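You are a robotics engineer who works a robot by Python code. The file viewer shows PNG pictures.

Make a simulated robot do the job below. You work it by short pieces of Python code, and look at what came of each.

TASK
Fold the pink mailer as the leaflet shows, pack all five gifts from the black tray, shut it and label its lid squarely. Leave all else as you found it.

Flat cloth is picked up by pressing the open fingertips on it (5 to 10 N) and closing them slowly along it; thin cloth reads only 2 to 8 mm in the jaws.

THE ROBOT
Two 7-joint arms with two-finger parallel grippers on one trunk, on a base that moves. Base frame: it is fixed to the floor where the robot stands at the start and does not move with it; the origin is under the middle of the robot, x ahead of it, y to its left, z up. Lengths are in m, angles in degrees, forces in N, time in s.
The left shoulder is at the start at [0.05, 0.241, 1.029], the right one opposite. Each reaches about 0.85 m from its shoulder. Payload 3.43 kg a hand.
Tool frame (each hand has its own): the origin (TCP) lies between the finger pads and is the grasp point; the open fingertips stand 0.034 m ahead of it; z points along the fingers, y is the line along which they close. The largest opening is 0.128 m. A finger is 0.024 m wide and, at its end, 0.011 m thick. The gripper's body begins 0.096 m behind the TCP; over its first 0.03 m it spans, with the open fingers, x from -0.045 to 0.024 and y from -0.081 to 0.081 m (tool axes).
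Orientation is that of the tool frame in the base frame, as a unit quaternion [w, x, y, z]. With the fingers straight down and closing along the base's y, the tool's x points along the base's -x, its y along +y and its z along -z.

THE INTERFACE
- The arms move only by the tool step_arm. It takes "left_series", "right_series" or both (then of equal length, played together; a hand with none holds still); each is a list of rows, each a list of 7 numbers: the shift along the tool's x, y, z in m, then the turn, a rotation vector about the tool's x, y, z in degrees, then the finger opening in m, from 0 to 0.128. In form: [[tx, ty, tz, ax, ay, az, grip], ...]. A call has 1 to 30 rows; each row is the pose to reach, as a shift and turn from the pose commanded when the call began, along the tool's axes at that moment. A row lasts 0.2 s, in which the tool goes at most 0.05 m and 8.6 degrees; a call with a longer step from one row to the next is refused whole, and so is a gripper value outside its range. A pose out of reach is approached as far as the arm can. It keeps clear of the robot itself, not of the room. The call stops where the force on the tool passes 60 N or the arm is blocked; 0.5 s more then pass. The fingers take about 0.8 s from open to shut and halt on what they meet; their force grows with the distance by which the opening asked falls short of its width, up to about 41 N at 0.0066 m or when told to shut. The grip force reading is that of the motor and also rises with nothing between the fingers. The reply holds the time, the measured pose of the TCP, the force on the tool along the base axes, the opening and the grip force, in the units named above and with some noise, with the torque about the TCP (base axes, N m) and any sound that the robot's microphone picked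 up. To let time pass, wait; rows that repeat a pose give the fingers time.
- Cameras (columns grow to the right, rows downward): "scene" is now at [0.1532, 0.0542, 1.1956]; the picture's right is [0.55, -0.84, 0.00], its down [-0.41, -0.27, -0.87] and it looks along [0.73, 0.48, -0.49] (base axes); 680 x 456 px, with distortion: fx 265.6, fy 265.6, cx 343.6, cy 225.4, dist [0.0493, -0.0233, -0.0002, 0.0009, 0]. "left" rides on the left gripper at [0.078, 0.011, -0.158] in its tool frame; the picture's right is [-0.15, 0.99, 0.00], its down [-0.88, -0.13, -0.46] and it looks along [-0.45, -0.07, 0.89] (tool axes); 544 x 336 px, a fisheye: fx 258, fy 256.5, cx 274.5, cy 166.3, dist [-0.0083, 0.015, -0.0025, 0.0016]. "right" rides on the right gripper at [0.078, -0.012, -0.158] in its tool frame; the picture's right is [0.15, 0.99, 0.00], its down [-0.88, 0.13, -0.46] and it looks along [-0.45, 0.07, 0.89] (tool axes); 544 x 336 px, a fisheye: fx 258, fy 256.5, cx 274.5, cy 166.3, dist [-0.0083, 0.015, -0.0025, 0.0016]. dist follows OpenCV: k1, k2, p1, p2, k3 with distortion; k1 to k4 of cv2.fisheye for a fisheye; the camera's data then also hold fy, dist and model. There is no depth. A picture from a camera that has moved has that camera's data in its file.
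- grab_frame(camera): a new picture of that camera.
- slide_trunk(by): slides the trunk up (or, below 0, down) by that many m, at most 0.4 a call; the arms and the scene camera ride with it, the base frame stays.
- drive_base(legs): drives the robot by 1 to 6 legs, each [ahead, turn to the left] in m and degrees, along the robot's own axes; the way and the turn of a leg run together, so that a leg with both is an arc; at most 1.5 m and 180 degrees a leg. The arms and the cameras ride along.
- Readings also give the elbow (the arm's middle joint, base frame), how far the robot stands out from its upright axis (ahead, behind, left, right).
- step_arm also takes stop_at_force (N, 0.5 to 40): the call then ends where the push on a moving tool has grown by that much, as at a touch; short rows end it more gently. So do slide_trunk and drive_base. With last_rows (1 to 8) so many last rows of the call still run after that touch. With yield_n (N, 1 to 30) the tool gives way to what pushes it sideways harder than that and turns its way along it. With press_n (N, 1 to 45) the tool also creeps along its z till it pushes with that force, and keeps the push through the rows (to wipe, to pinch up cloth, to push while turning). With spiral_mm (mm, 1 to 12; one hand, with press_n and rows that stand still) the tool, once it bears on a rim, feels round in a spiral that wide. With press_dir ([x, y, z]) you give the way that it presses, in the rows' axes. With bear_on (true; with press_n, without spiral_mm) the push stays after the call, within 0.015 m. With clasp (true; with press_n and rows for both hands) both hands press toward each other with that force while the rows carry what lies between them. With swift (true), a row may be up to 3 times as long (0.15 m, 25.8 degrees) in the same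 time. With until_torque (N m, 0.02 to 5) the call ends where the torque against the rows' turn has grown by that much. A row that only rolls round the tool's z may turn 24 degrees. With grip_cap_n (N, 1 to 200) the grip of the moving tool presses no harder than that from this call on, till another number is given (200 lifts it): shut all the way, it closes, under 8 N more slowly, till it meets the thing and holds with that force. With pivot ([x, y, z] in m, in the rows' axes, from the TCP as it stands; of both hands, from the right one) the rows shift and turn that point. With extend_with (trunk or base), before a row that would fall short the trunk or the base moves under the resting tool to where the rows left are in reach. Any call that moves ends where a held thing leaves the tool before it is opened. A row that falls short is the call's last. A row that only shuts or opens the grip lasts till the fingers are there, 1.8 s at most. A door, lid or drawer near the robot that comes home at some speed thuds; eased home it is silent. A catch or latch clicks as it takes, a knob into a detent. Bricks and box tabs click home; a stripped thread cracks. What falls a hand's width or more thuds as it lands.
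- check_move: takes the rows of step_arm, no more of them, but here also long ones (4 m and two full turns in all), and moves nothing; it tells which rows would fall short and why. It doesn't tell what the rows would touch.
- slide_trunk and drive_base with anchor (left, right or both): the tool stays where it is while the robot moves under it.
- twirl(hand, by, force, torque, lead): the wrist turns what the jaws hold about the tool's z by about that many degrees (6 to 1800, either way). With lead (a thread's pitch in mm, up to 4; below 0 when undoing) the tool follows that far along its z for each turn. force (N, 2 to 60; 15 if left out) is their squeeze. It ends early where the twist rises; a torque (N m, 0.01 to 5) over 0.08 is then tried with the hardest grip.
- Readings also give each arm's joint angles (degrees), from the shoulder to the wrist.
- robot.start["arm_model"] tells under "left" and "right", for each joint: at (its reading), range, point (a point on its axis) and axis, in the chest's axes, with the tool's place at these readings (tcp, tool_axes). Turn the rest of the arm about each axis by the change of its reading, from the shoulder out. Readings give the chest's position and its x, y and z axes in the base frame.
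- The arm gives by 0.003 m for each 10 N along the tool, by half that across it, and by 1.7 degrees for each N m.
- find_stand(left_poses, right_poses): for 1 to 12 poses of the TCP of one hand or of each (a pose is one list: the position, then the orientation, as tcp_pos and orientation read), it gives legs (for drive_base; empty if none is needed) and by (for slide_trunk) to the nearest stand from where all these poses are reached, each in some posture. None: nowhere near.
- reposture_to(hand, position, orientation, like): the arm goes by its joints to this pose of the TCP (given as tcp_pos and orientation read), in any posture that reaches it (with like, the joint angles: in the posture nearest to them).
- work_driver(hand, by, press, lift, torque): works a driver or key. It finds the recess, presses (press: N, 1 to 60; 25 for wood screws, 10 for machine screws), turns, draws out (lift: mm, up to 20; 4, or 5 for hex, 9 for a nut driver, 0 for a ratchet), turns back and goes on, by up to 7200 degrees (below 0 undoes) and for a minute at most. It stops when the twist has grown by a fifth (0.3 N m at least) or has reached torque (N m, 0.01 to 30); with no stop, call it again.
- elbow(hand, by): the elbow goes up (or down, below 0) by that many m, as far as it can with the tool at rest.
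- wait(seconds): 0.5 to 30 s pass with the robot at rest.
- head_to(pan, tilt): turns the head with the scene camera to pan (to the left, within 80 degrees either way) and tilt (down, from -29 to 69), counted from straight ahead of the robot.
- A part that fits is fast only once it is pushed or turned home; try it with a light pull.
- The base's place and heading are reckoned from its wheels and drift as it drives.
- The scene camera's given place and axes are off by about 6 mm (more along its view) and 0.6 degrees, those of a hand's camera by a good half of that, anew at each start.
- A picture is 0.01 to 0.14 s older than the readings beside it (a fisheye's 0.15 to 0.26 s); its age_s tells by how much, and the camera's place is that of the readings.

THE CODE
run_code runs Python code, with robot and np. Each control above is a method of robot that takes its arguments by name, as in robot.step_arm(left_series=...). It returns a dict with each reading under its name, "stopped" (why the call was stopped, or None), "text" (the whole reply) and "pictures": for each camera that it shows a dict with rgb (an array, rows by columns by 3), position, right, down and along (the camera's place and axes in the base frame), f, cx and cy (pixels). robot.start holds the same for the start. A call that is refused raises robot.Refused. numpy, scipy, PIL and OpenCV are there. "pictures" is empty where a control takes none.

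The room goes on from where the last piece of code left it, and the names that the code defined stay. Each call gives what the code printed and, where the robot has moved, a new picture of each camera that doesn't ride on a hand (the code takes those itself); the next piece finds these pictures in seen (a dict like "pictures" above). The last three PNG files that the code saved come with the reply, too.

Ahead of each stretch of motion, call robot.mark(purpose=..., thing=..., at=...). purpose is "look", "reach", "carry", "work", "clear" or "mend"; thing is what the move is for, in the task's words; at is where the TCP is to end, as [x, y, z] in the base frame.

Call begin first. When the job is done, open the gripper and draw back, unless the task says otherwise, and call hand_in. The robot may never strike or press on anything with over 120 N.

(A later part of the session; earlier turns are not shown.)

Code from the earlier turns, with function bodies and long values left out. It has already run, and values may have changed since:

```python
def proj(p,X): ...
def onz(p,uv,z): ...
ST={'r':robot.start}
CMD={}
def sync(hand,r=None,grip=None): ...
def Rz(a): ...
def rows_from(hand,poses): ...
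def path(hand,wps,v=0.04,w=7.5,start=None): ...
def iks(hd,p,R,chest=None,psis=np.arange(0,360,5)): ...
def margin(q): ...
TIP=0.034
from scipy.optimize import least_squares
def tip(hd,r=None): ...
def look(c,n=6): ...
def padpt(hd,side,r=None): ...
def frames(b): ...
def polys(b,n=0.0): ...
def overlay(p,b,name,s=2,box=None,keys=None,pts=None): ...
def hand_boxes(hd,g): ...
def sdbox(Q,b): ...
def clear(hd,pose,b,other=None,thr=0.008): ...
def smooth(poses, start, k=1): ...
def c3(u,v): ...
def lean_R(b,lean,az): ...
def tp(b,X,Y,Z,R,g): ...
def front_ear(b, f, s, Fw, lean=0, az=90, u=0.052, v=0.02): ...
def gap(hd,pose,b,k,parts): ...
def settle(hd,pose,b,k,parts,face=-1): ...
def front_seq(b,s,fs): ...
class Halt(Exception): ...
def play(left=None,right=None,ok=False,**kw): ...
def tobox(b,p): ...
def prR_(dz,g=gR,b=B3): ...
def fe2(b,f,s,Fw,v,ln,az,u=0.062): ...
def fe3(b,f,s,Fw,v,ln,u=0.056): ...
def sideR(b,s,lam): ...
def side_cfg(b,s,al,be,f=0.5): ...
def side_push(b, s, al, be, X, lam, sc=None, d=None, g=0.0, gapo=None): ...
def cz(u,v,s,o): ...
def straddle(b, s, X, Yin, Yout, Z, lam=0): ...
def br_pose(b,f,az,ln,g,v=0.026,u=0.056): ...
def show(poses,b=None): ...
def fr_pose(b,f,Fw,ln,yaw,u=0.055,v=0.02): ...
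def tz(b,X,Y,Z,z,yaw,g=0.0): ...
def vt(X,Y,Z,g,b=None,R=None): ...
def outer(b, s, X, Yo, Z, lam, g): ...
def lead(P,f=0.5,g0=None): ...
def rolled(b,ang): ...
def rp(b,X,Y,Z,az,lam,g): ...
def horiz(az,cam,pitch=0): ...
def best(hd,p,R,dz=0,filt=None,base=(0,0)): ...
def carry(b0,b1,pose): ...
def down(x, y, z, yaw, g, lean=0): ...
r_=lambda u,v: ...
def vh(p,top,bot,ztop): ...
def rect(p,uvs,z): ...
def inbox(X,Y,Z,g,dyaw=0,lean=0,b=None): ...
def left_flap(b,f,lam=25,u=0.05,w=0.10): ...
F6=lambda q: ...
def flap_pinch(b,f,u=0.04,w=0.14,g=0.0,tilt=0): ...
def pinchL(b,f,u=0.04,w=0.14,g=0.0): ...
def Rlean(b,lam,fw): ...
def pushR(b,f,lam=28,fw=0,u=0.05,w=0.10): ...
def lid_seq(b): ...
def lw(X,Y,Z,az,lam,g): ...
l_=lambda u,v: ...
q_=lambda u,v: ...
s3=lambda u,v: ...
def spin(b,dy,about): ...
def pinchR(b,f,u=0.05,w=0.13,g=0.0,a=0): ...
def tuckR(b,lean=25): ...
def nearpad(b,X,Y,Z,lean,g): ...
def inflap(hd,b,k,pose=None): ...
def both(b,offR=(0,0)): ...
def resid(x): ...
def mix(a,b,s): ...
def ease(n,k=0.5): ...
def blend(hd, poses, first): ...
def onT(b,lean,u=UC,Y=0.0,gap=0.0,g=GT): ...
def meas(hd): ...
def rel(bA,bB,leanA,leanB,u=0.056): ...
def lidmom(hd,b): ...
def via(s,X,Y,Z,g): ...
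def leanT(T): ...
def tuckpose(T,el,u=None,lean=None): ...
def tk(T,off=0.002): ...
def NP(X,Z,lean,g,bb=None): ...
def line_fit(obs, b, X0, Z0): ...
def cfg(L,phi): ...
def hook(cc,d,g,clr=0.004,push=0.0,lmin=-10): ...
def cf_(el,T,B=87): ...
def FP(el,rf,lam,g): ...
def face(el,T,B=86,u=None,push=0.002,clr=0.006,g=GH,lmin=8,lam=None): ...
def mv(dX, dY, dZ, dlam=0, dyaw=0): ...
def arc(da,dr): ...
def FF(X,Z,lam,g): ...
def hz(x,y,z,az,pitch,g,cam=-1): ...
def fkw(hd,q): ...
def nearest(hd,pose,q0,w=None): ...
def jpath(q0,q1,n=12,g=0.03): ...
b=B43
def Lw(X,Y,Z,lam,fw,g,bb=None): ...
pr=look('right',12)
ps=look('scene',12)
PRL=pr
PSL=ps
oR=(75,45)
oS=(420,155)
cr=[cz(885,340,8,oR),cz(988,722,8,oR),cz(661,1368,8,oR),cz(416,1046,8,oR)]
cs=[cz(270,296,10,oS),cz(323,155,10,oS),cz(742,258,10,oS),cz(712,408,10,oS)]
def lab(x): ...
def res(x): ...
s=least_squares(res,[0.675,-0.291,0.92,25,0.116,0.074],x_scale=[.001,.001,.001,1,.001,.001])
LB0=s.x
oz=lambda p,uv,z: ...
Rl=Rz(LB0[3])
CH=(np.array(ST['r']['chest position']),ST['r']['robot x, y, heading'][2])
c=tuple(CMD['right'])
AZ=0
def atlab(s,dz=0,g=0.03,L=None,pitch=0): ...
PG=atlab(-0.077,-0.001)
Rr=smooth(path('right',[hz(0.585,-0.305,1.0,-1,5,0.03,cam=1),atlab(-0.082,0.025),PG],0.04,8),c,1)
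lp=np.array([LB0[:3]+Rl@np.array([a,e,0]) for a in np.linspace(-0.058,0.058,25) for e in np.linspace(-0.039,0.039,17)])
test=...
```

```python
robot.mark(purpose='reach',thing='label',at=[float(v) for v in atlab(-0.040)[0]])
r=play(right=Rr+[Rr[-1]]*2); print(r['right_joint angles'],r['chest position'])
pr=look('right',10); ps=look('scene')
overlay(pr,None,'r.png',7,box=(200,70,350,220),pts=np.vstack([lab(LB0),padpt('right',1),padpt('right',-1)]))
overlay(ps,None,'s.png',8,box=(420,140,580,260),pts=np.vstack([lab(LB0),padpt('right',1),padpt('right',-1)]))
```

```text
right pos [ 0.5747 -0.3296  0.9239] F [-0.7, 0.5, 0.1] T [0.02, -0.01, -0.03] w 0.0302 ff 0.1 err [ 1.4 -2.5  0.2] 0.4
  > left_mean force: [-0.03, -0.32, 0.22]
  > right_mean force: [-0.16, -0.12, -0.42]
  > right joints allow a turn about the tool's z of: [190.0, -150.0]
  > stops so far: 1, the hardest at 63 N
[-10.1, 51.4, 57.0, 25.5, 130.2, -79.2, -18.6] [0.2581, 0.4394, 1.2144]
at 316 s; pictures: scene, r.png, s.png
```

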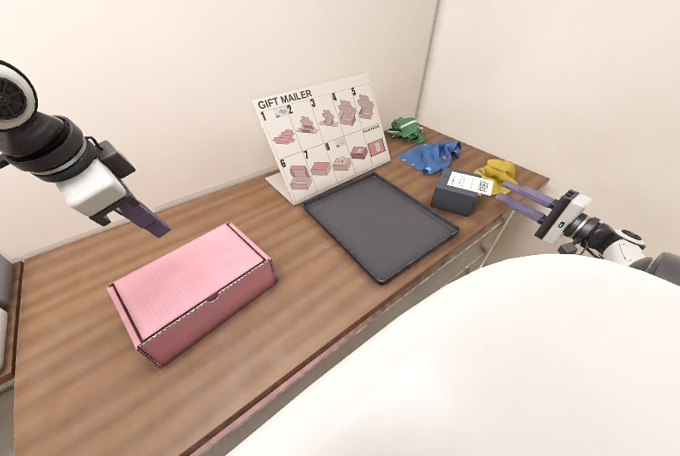

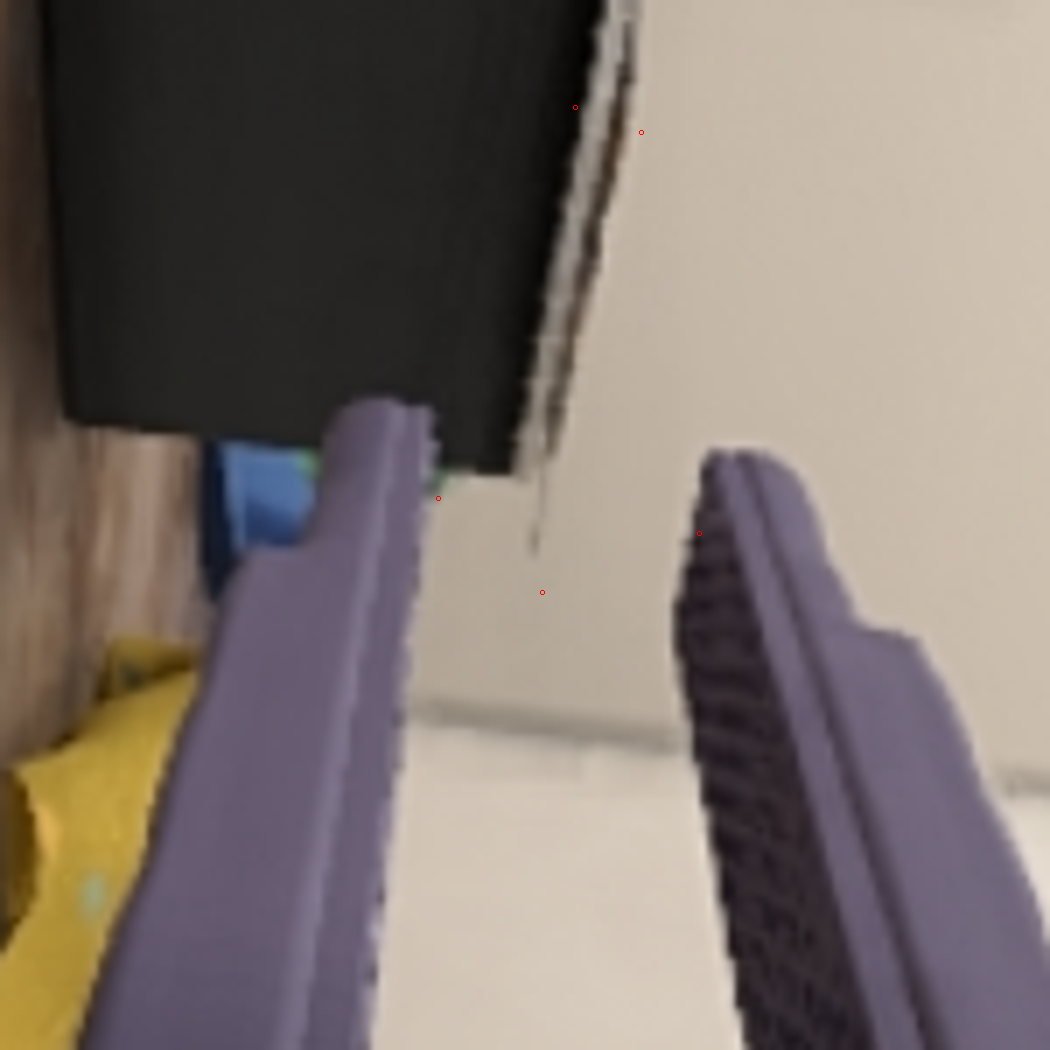

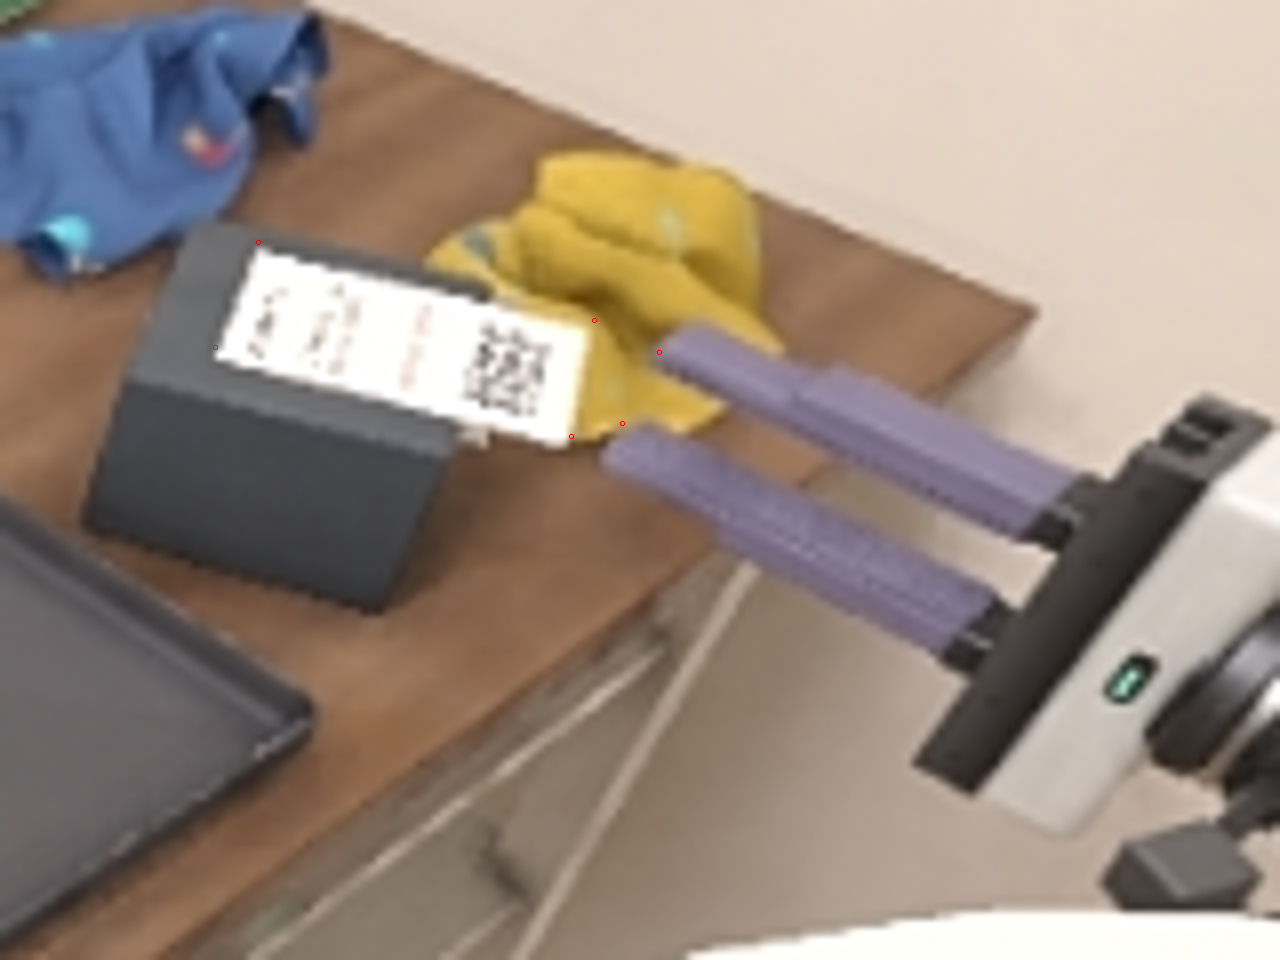

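```python
o7=(200,70); PRL2=pr
def res(x):
    Q=lab(x); return np.r_[(proj(PRL,Q)-np.array(cr)).ravel(),0.3*(proj(PSL,Q)-np.array(cs)).ravel(),(proj(PRL2,Q[2])[0]-np.array(cz(533,556,7,o7)))*np.array([2,0.7])]
s=least_squares(res,LB0,x_scale=[.001,.001,.001,1,.001,.001]); LB1=s.x; print(np.round(s.x,4),np.round(s.fun,1))
Rl=Rz(LB1[3])
for uv in ((485,787),(757,1250)): print(np.round(Rl.T@(oz(PRL,cz(*uv,8,oR),LB1[2]-0.002)-LB1[:3]),4))
sync('right',ST['r'],grip=0.03)
print('tip now',np.round(Rl.T@(tip('right')-LB1[:3]),4))
```

```text
[ 0.6783 -0.2941  0.9235 25.4962  0.1167  0.0757] [-0.  -0.1 -1.4 -0.7 -0.7 -1.2  0.7 -0.4 -0.1 -0.5 -0.1 -0.1 -0.1 -0.2 -0.1 -0.5  0.5  2.9]
[-0.033   0.0486 -0.002 ]
[-0.0321 -0.0555 -0.002 ]
tip now [-0.078  -0.0019  0.0003]
at 316 s; pictures: none, as the robot has not moved
```

```python
LB1[2]=0.9232
GRp=atlab(-0.0405,0,0.012,LB1)
Rr=[atlab(-0.062,0,0.024,LB1),atlab(-0.047,0,0.015,LB1),GRp,GRp,(GRp[0],GRp[1],0.0),(GRp[0],GRp[1],0.0),(GRp[0],GRp[1],0.0)]
robot.mark(purpose='reach',thing='label',at=[float(v) for v in GRp[0]])
r=play(right=Rr,grip_cap_n=20)
print('tip now',np.round(Rl.T@(tip('right')-LB1[:3]),4))
pr=look('right',10); ps=look('scene')
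overlay(pr,None,'r.png',7,box=(200,30,350,200),pts=np.vstack([lab(LB1)]))
overlay(ps,None,'s.png',8,box=(420,140,580,260),pts=np.vstack([lab(LB1)]))
```

```text
right pos [ 0.6078 -0.3104  0.9247] F [0.4, 0.0, 2.5] T [0.09, -0.07, 0.01] w 0.0002 ff 34.0 err [0.1 1.2 1.5] 0.4
  > left_mean force: [-0.06, -0.06, 0.07]
  > right_mean force: [0.15, 0.27, 0.98]
  > right joints allow a turn about the tool's z of: [190.0, -160.0]
  > stops so far: 1, the hardest at 63 N
tip now [-0.04    0.0009  0.0017]
at 318 s; pictures: scene, r.png, s.png
```

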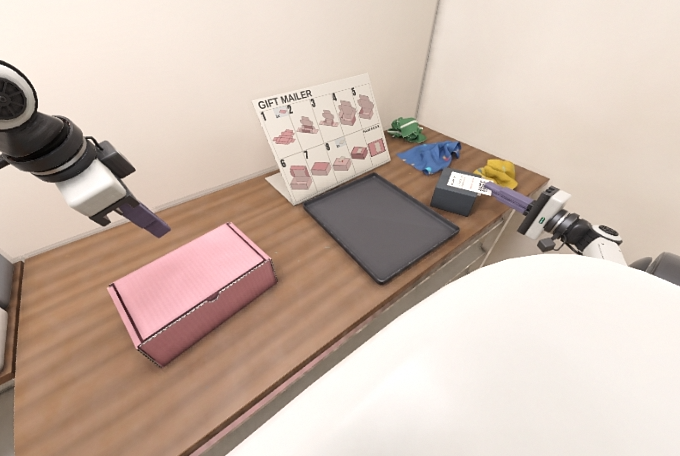

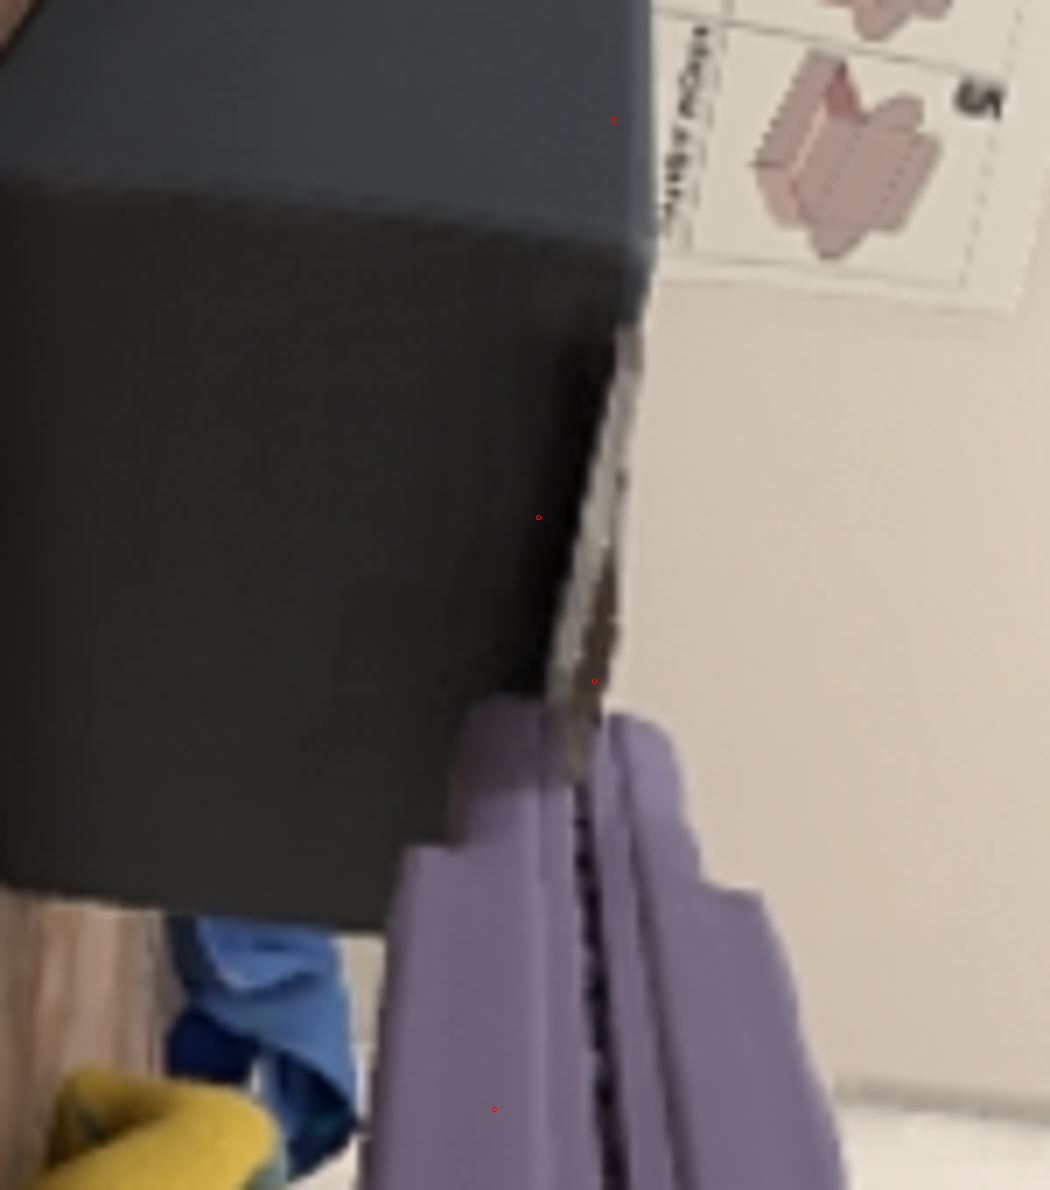

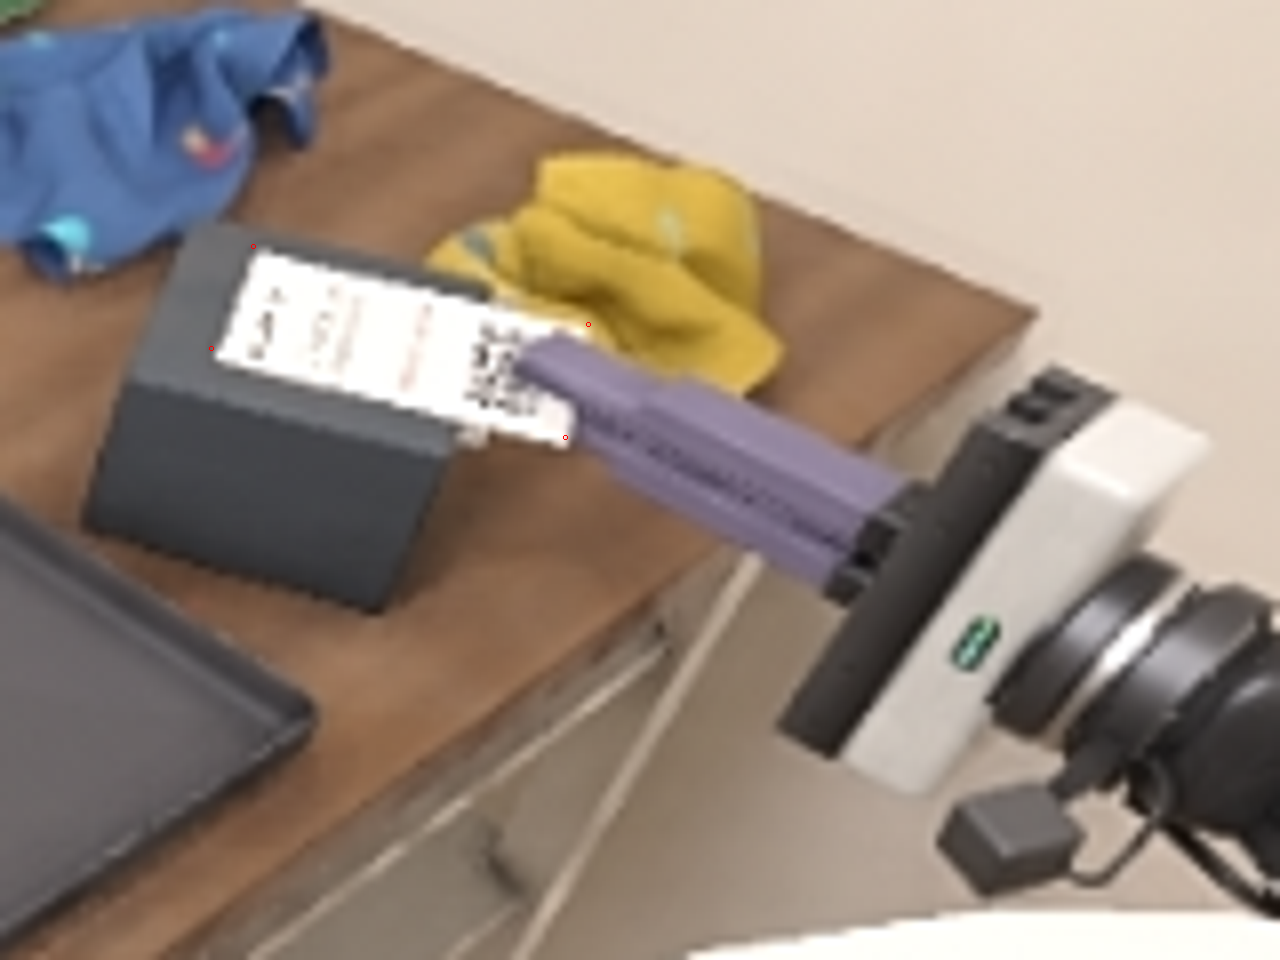

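```python
import inspect
pL=look('left');pR=look('right');pS=look('scene')
overlay(pL,None,'a.png',s=2); overlay(pR,None,'b.png',s=2,pts=lab(LB1)); overlay(pS,None,'c.png',s=2,pts=lab(LB1))
print(b); print(list(polys(b).keys()))
print(CMD['right'],CMD['left'])
```

```text
{'x': np.float64(0.818104656181921), 'y': np.float64(0.427559080733203), 'z': 0.8515, 'yaw': np.float64(10.057560480216303), 'pitch': 0.0, 'roll': 0.0, 'F': np.float64(91.14912924083923), 'B': 87, 'FL': 90, 'FR': 90, 'BL': 90, 'BR': 90, 'lid': 93.7, 'DL': 89.5, 'DR': 89.5, 'T': 88, 'L': 90, 'R': 90, 'Ls': 90, 'Rs': 90, 'Li': 90, 'Ri': 90}
['base', 'F', 'B', 'FL', 'FR', 'BL', 'BR', 'lid', 'DL', 'DR', 'T', 'L', 'R', 'Ls', 'Rs', 'Li', 'Ri', 'slot0', 'slot1', 'slot2', 'slot3']
[array([ 0.6077, -0.3116,  0.9232]), array([[-0.,  0.,  1.],
       [ 1.,  0.,  0.],
       [ 0.,  1., -0.]]), 0.0] [array([0.8322, 0.4472, 1.068 ]), array([[-0.1126,  0.964 ,  0.241 ],
       [ 0.9659,  0.1631, -0.2012],
       [-0.2332,  0.2101, -0.9494]]), 0.0]
at 318 s; pictures: a.png, b.png, c.png
```

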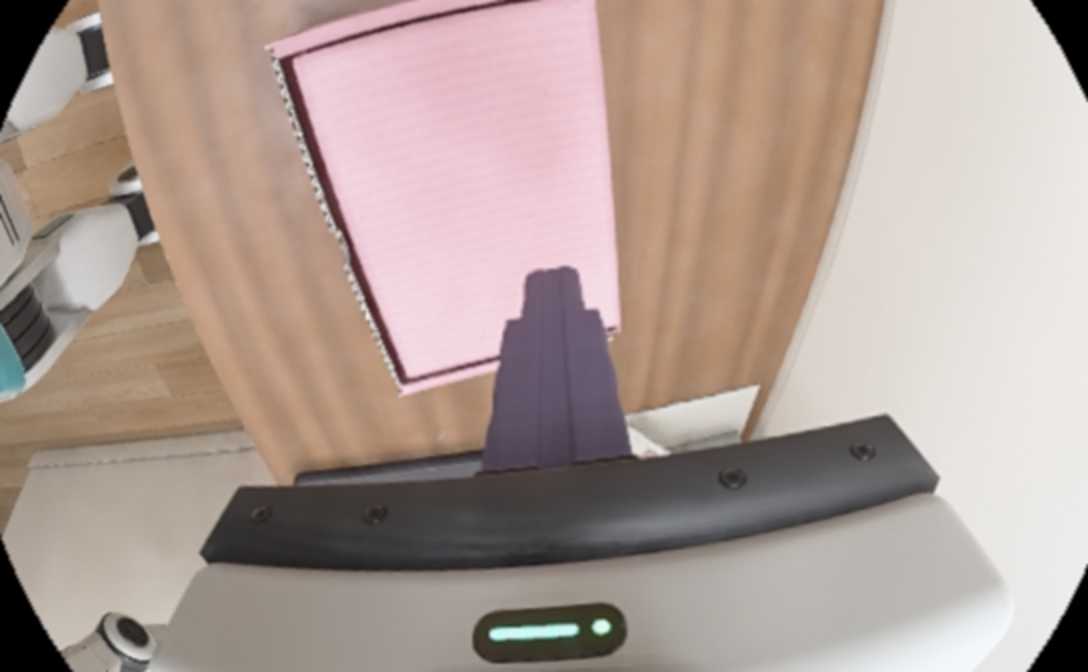

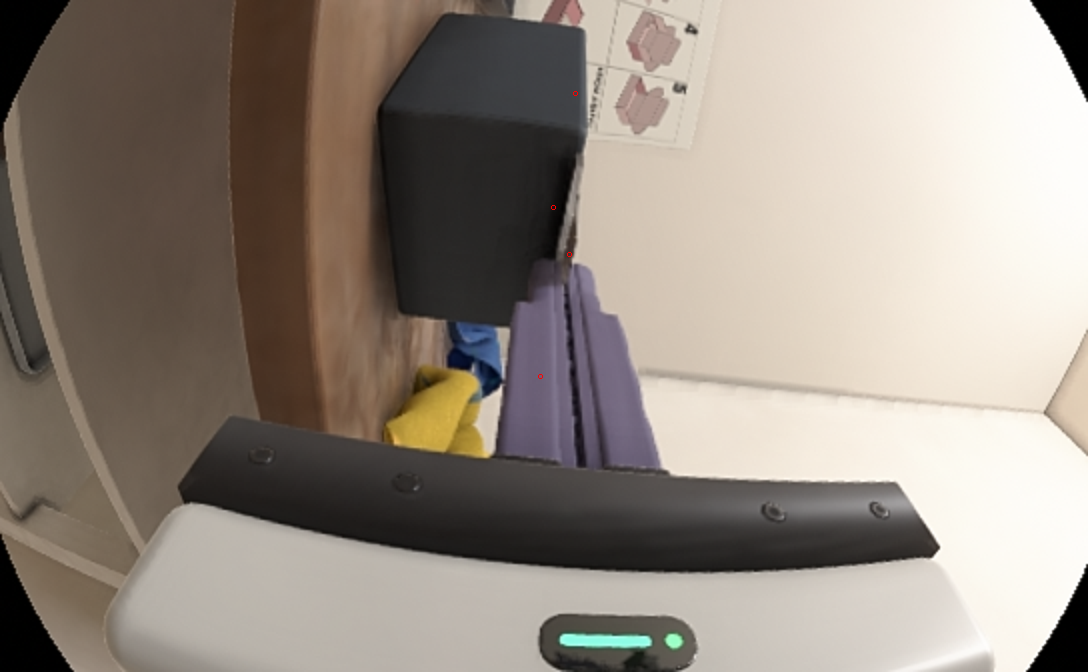

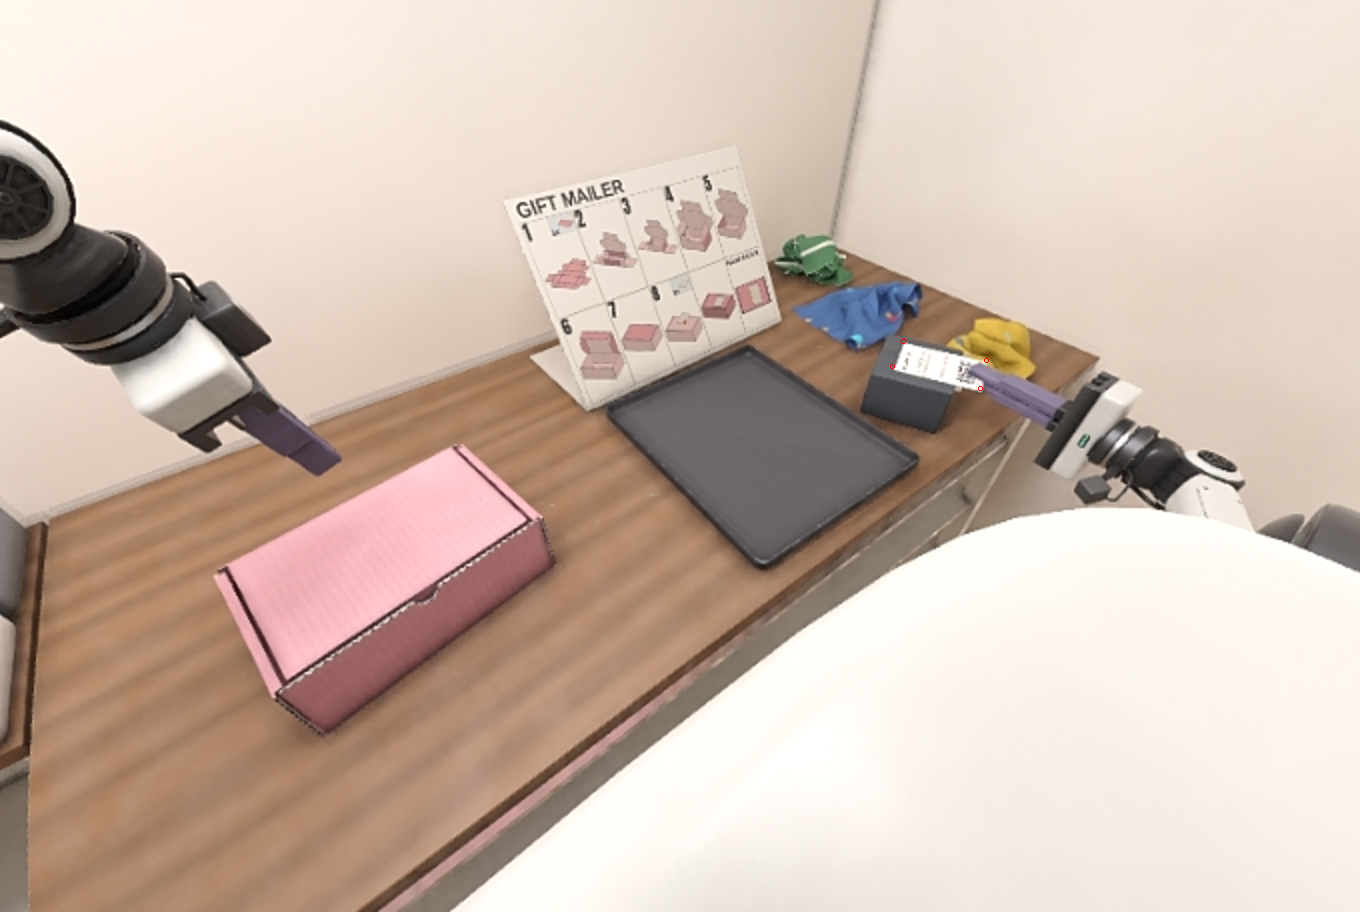

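```python
overlay(pL,b,'a.png',s=3,box=(110,0,340,220),keys=['lid','F','Ls','Rs'])
overlay(pS,b,'c.png',s=5,box=(95,210,295,380),keys=['lid','F','Ls','Rs','L'])
for k in ['lid','F','Ls','Rs','L']: print(k,np.round(tobox(b,polys(b)[k]) if True else 0,4))
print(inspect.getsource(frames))
```

```text
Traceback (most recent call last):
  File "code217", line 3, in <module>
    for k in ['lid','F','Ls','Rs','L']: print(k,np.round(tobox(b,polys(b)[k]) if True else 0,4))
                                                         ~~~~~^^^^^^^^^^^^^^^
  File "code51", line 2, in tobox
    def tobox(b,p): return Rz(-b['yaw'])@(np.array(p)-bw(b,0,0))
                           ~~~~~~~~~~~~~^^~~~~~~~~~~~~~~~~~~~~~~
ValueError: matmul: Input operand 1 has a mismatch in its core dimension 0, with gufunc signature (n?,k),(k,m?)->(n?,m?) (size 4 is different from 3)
at 318 s; pictures: a.png, c.png
```

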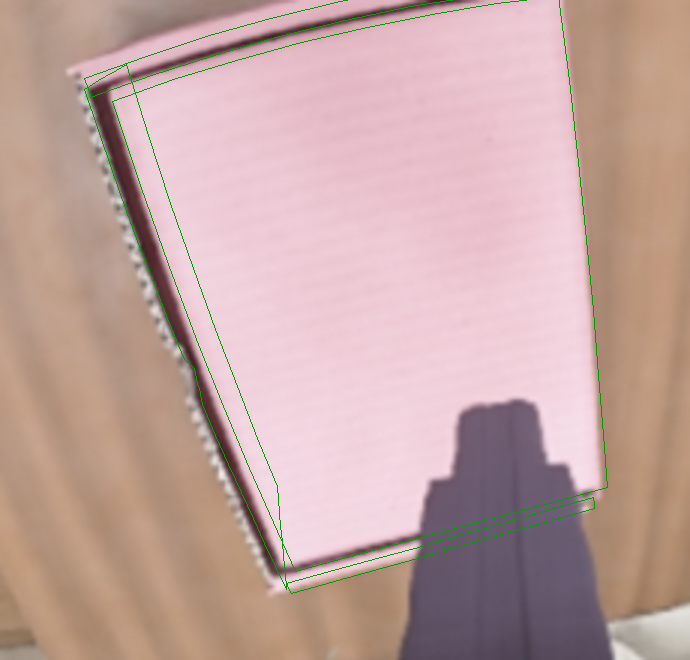

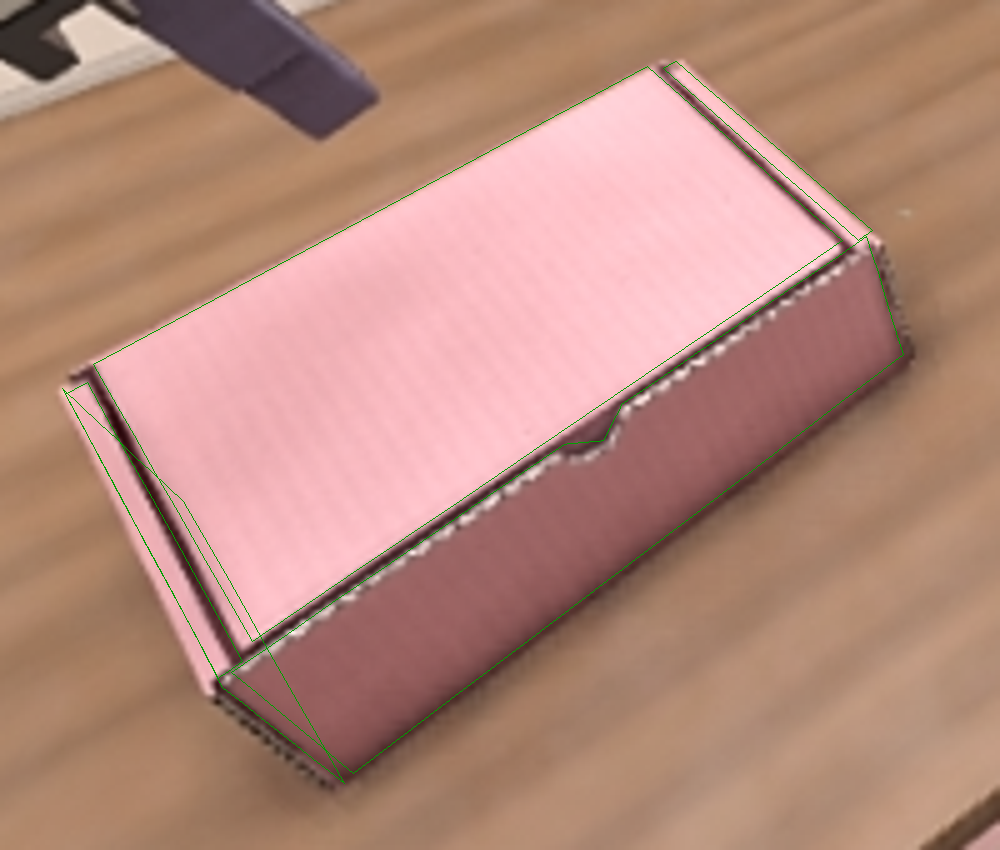

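```python
sync('right',ST['r'],grip=0.0)
print(ST['r']['right_force'])
p0,R0,_=CMD['right']
ax=Rz(LB1[3])@np.array([1,0,0])
tgt=(p0-0.012*ax+np.array([0,0,0.03]),R0,0.0)
robot.mark(purpose='carry',thing='label',at=[float(v) for v in tgt[0]])
r=play(right=path('right',[tgt],v=0.005),ok=True,stop_at_force=4)
pR=look('right',3);pS=look('scene',4)
overlay(pR,None,'b.png',s=2); overlay(pS,None,'c.png',s=6,box=(410,140,560,250),pts=lab(LB1))
```

```text
[0.4, 0.0, 2.5]
  right pos [ 0.5969 -0.3152  0.952 ] F [0.4, 0.1, 0.1] T [0.01, 0.0, -0.01] w 0.0001 ff 34.6 err [-0.1  0.4 -2.7] 0.4
  > right joints allow a turn about the tool's z of: [190.0, -160.0]
  > stops so far: 1, the hardest at 63 N
at 320 s; pictures: scene, b.png, c.png
```

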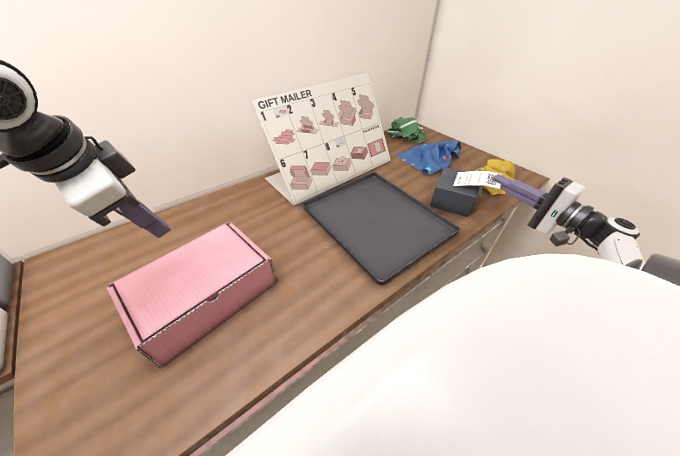

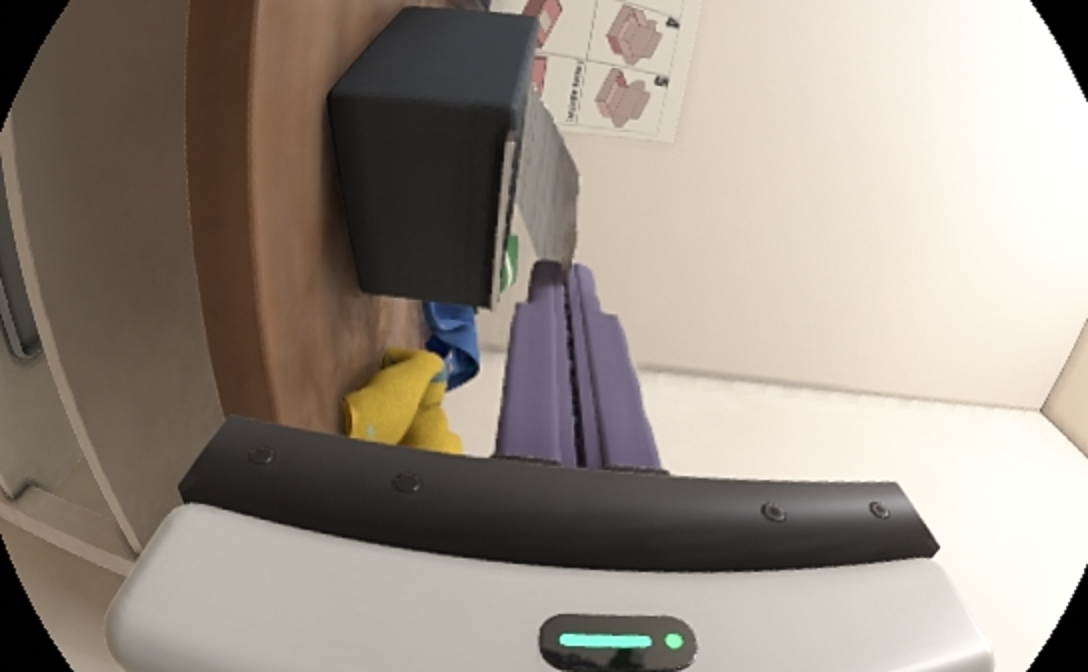

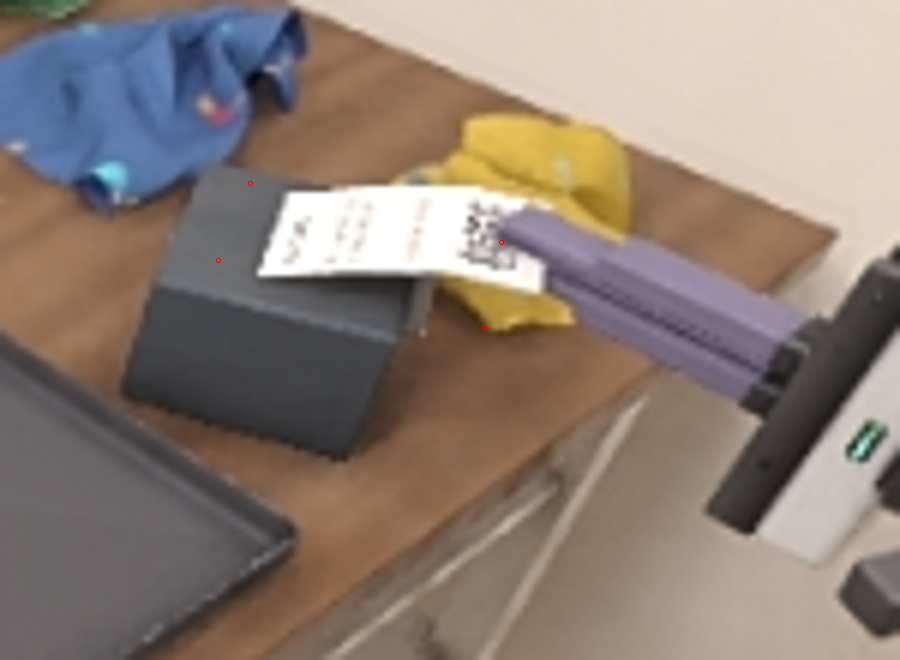

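```python
wps=[hz(0.60,-0.305,1.02,0,0,0,cam=1),hz(0.63,-0.24,1.05,-2,0,0,cam=1),hz(0.68,-0.08,1.05,-6,0,0,cam=1),hz(0.715,0.12,1.05,-11,0,0,cam=1),hz(0.725,0.19,1.045,-13,0,0,cam=1)]
ps=path('right',wps[:1],v=0.018)
ps+=path('right',wps[1:-1],v=0.033,start=ps[-1]); ps+=path('right',wps[-1:],v=0.018,start=ps[-1])
ps=smooth(ps,CMD['right'],2); ps+=[ps[-1]]*2
print(len(ps))
robot.mark(purpose='carry',thing='label',at=[float(v) for v in ps[-1][0]])
r=play(right=ps,ok=True)
pR=look('right',4);pS=look('scene',4);pL=look('left',4)
overlay(pR,None,'b.png',s=2); overlay(pS,None,'c.png',s=2); overlay(pL,None,'a.png',s=2)
```

```text
26
  right pos [0.7251 0.1905 1.0428] F [0.2, 0.4, 0.2] T [0.01, -0.01, 0.02] w 0.0001 ff 34.0 err [ 0.1  0.5 -2.2] 0.4
  > left_mean force: [0.43, -0.07, 0.2]
  > right_mean force: [-0.15, 0.34, -0.65]
  > right joints allow a turn about the tool's z of: [130.0, -170.0]
  > stops so far: 1, the hardest at 63 N
at 325 s; pictures: scene, b.png, c.png, a.png
```

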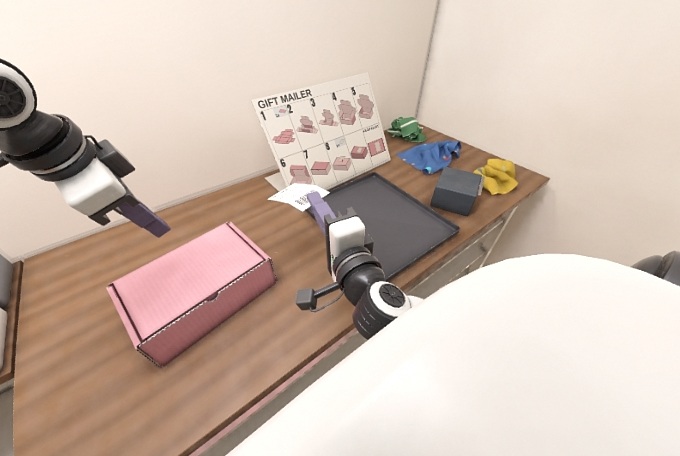

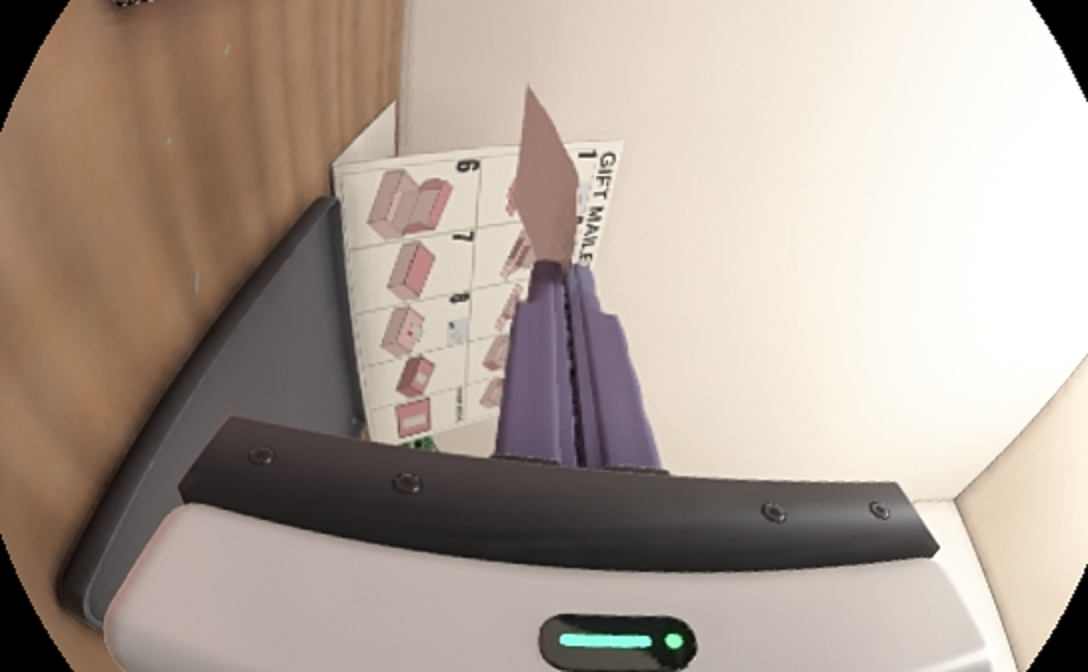

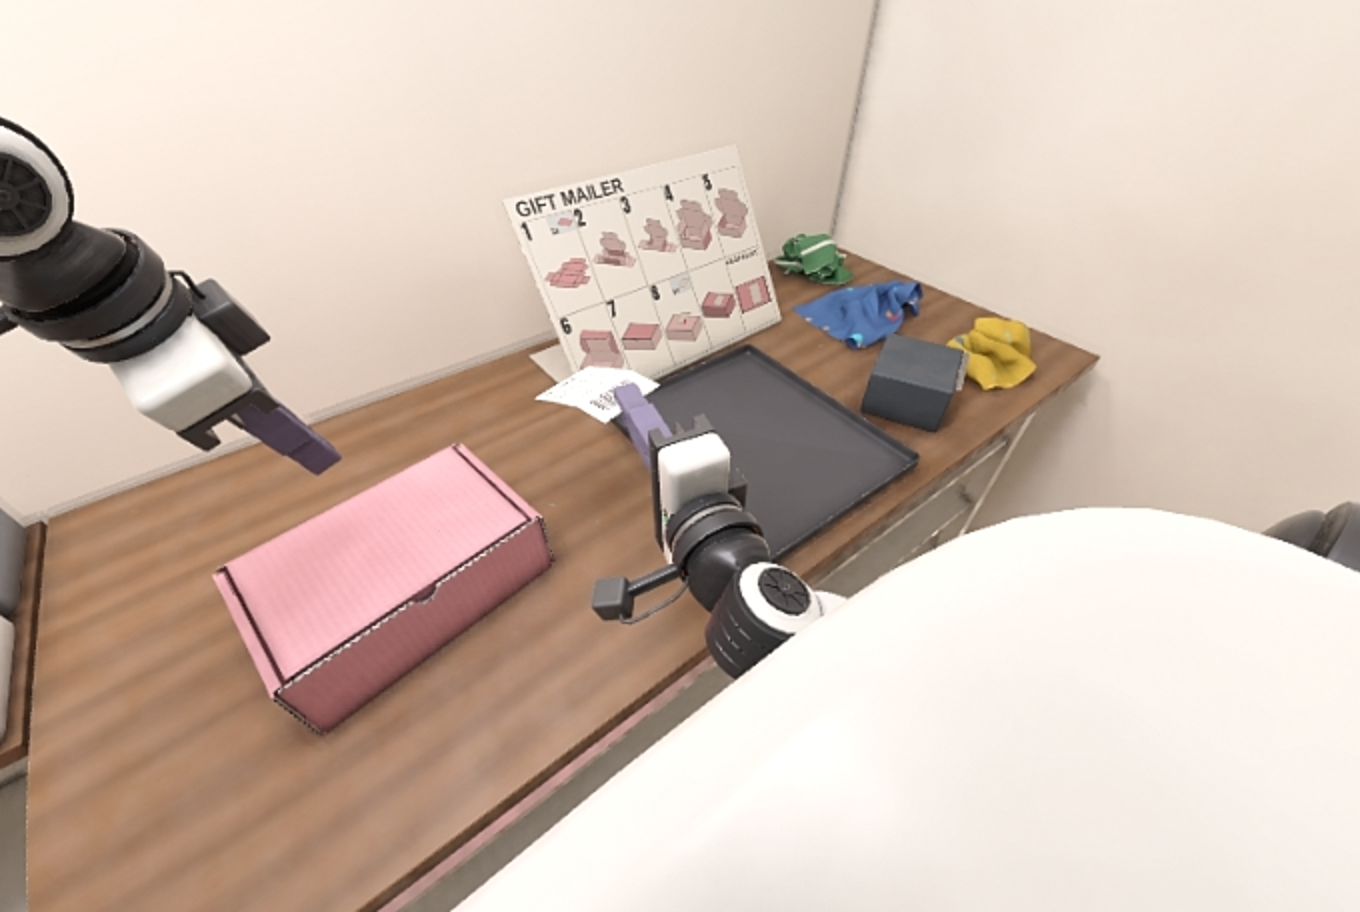

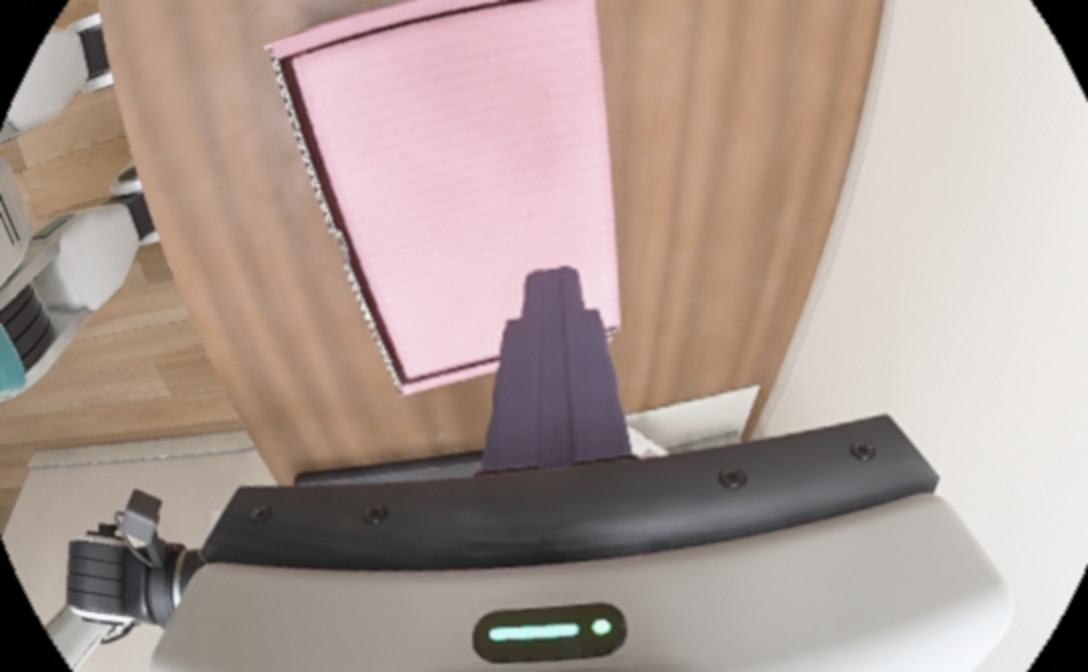

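```python
pS=look('scene',8);pR=look('right',6)
overlay(pS,None,'c.png',s=12,box=(260,170,345,225)); overlay(pR,None,'b.png',s=8,box=(235,30,320,150))
pS_l,pR_l=pS,pR; Mr_l=meas('right'); print(Mr_l)
```

```text
(array([0.7251, 0.1905, 1.0428]), array([[ 0.2197,  0.0033,  0.9756],
       [ 0.9756,  0.0027, -0.2197],
       [-0.0033,  1.    , -0.0027]]), 0.0001)
at 325 s; pictures: c.png, b.png
```

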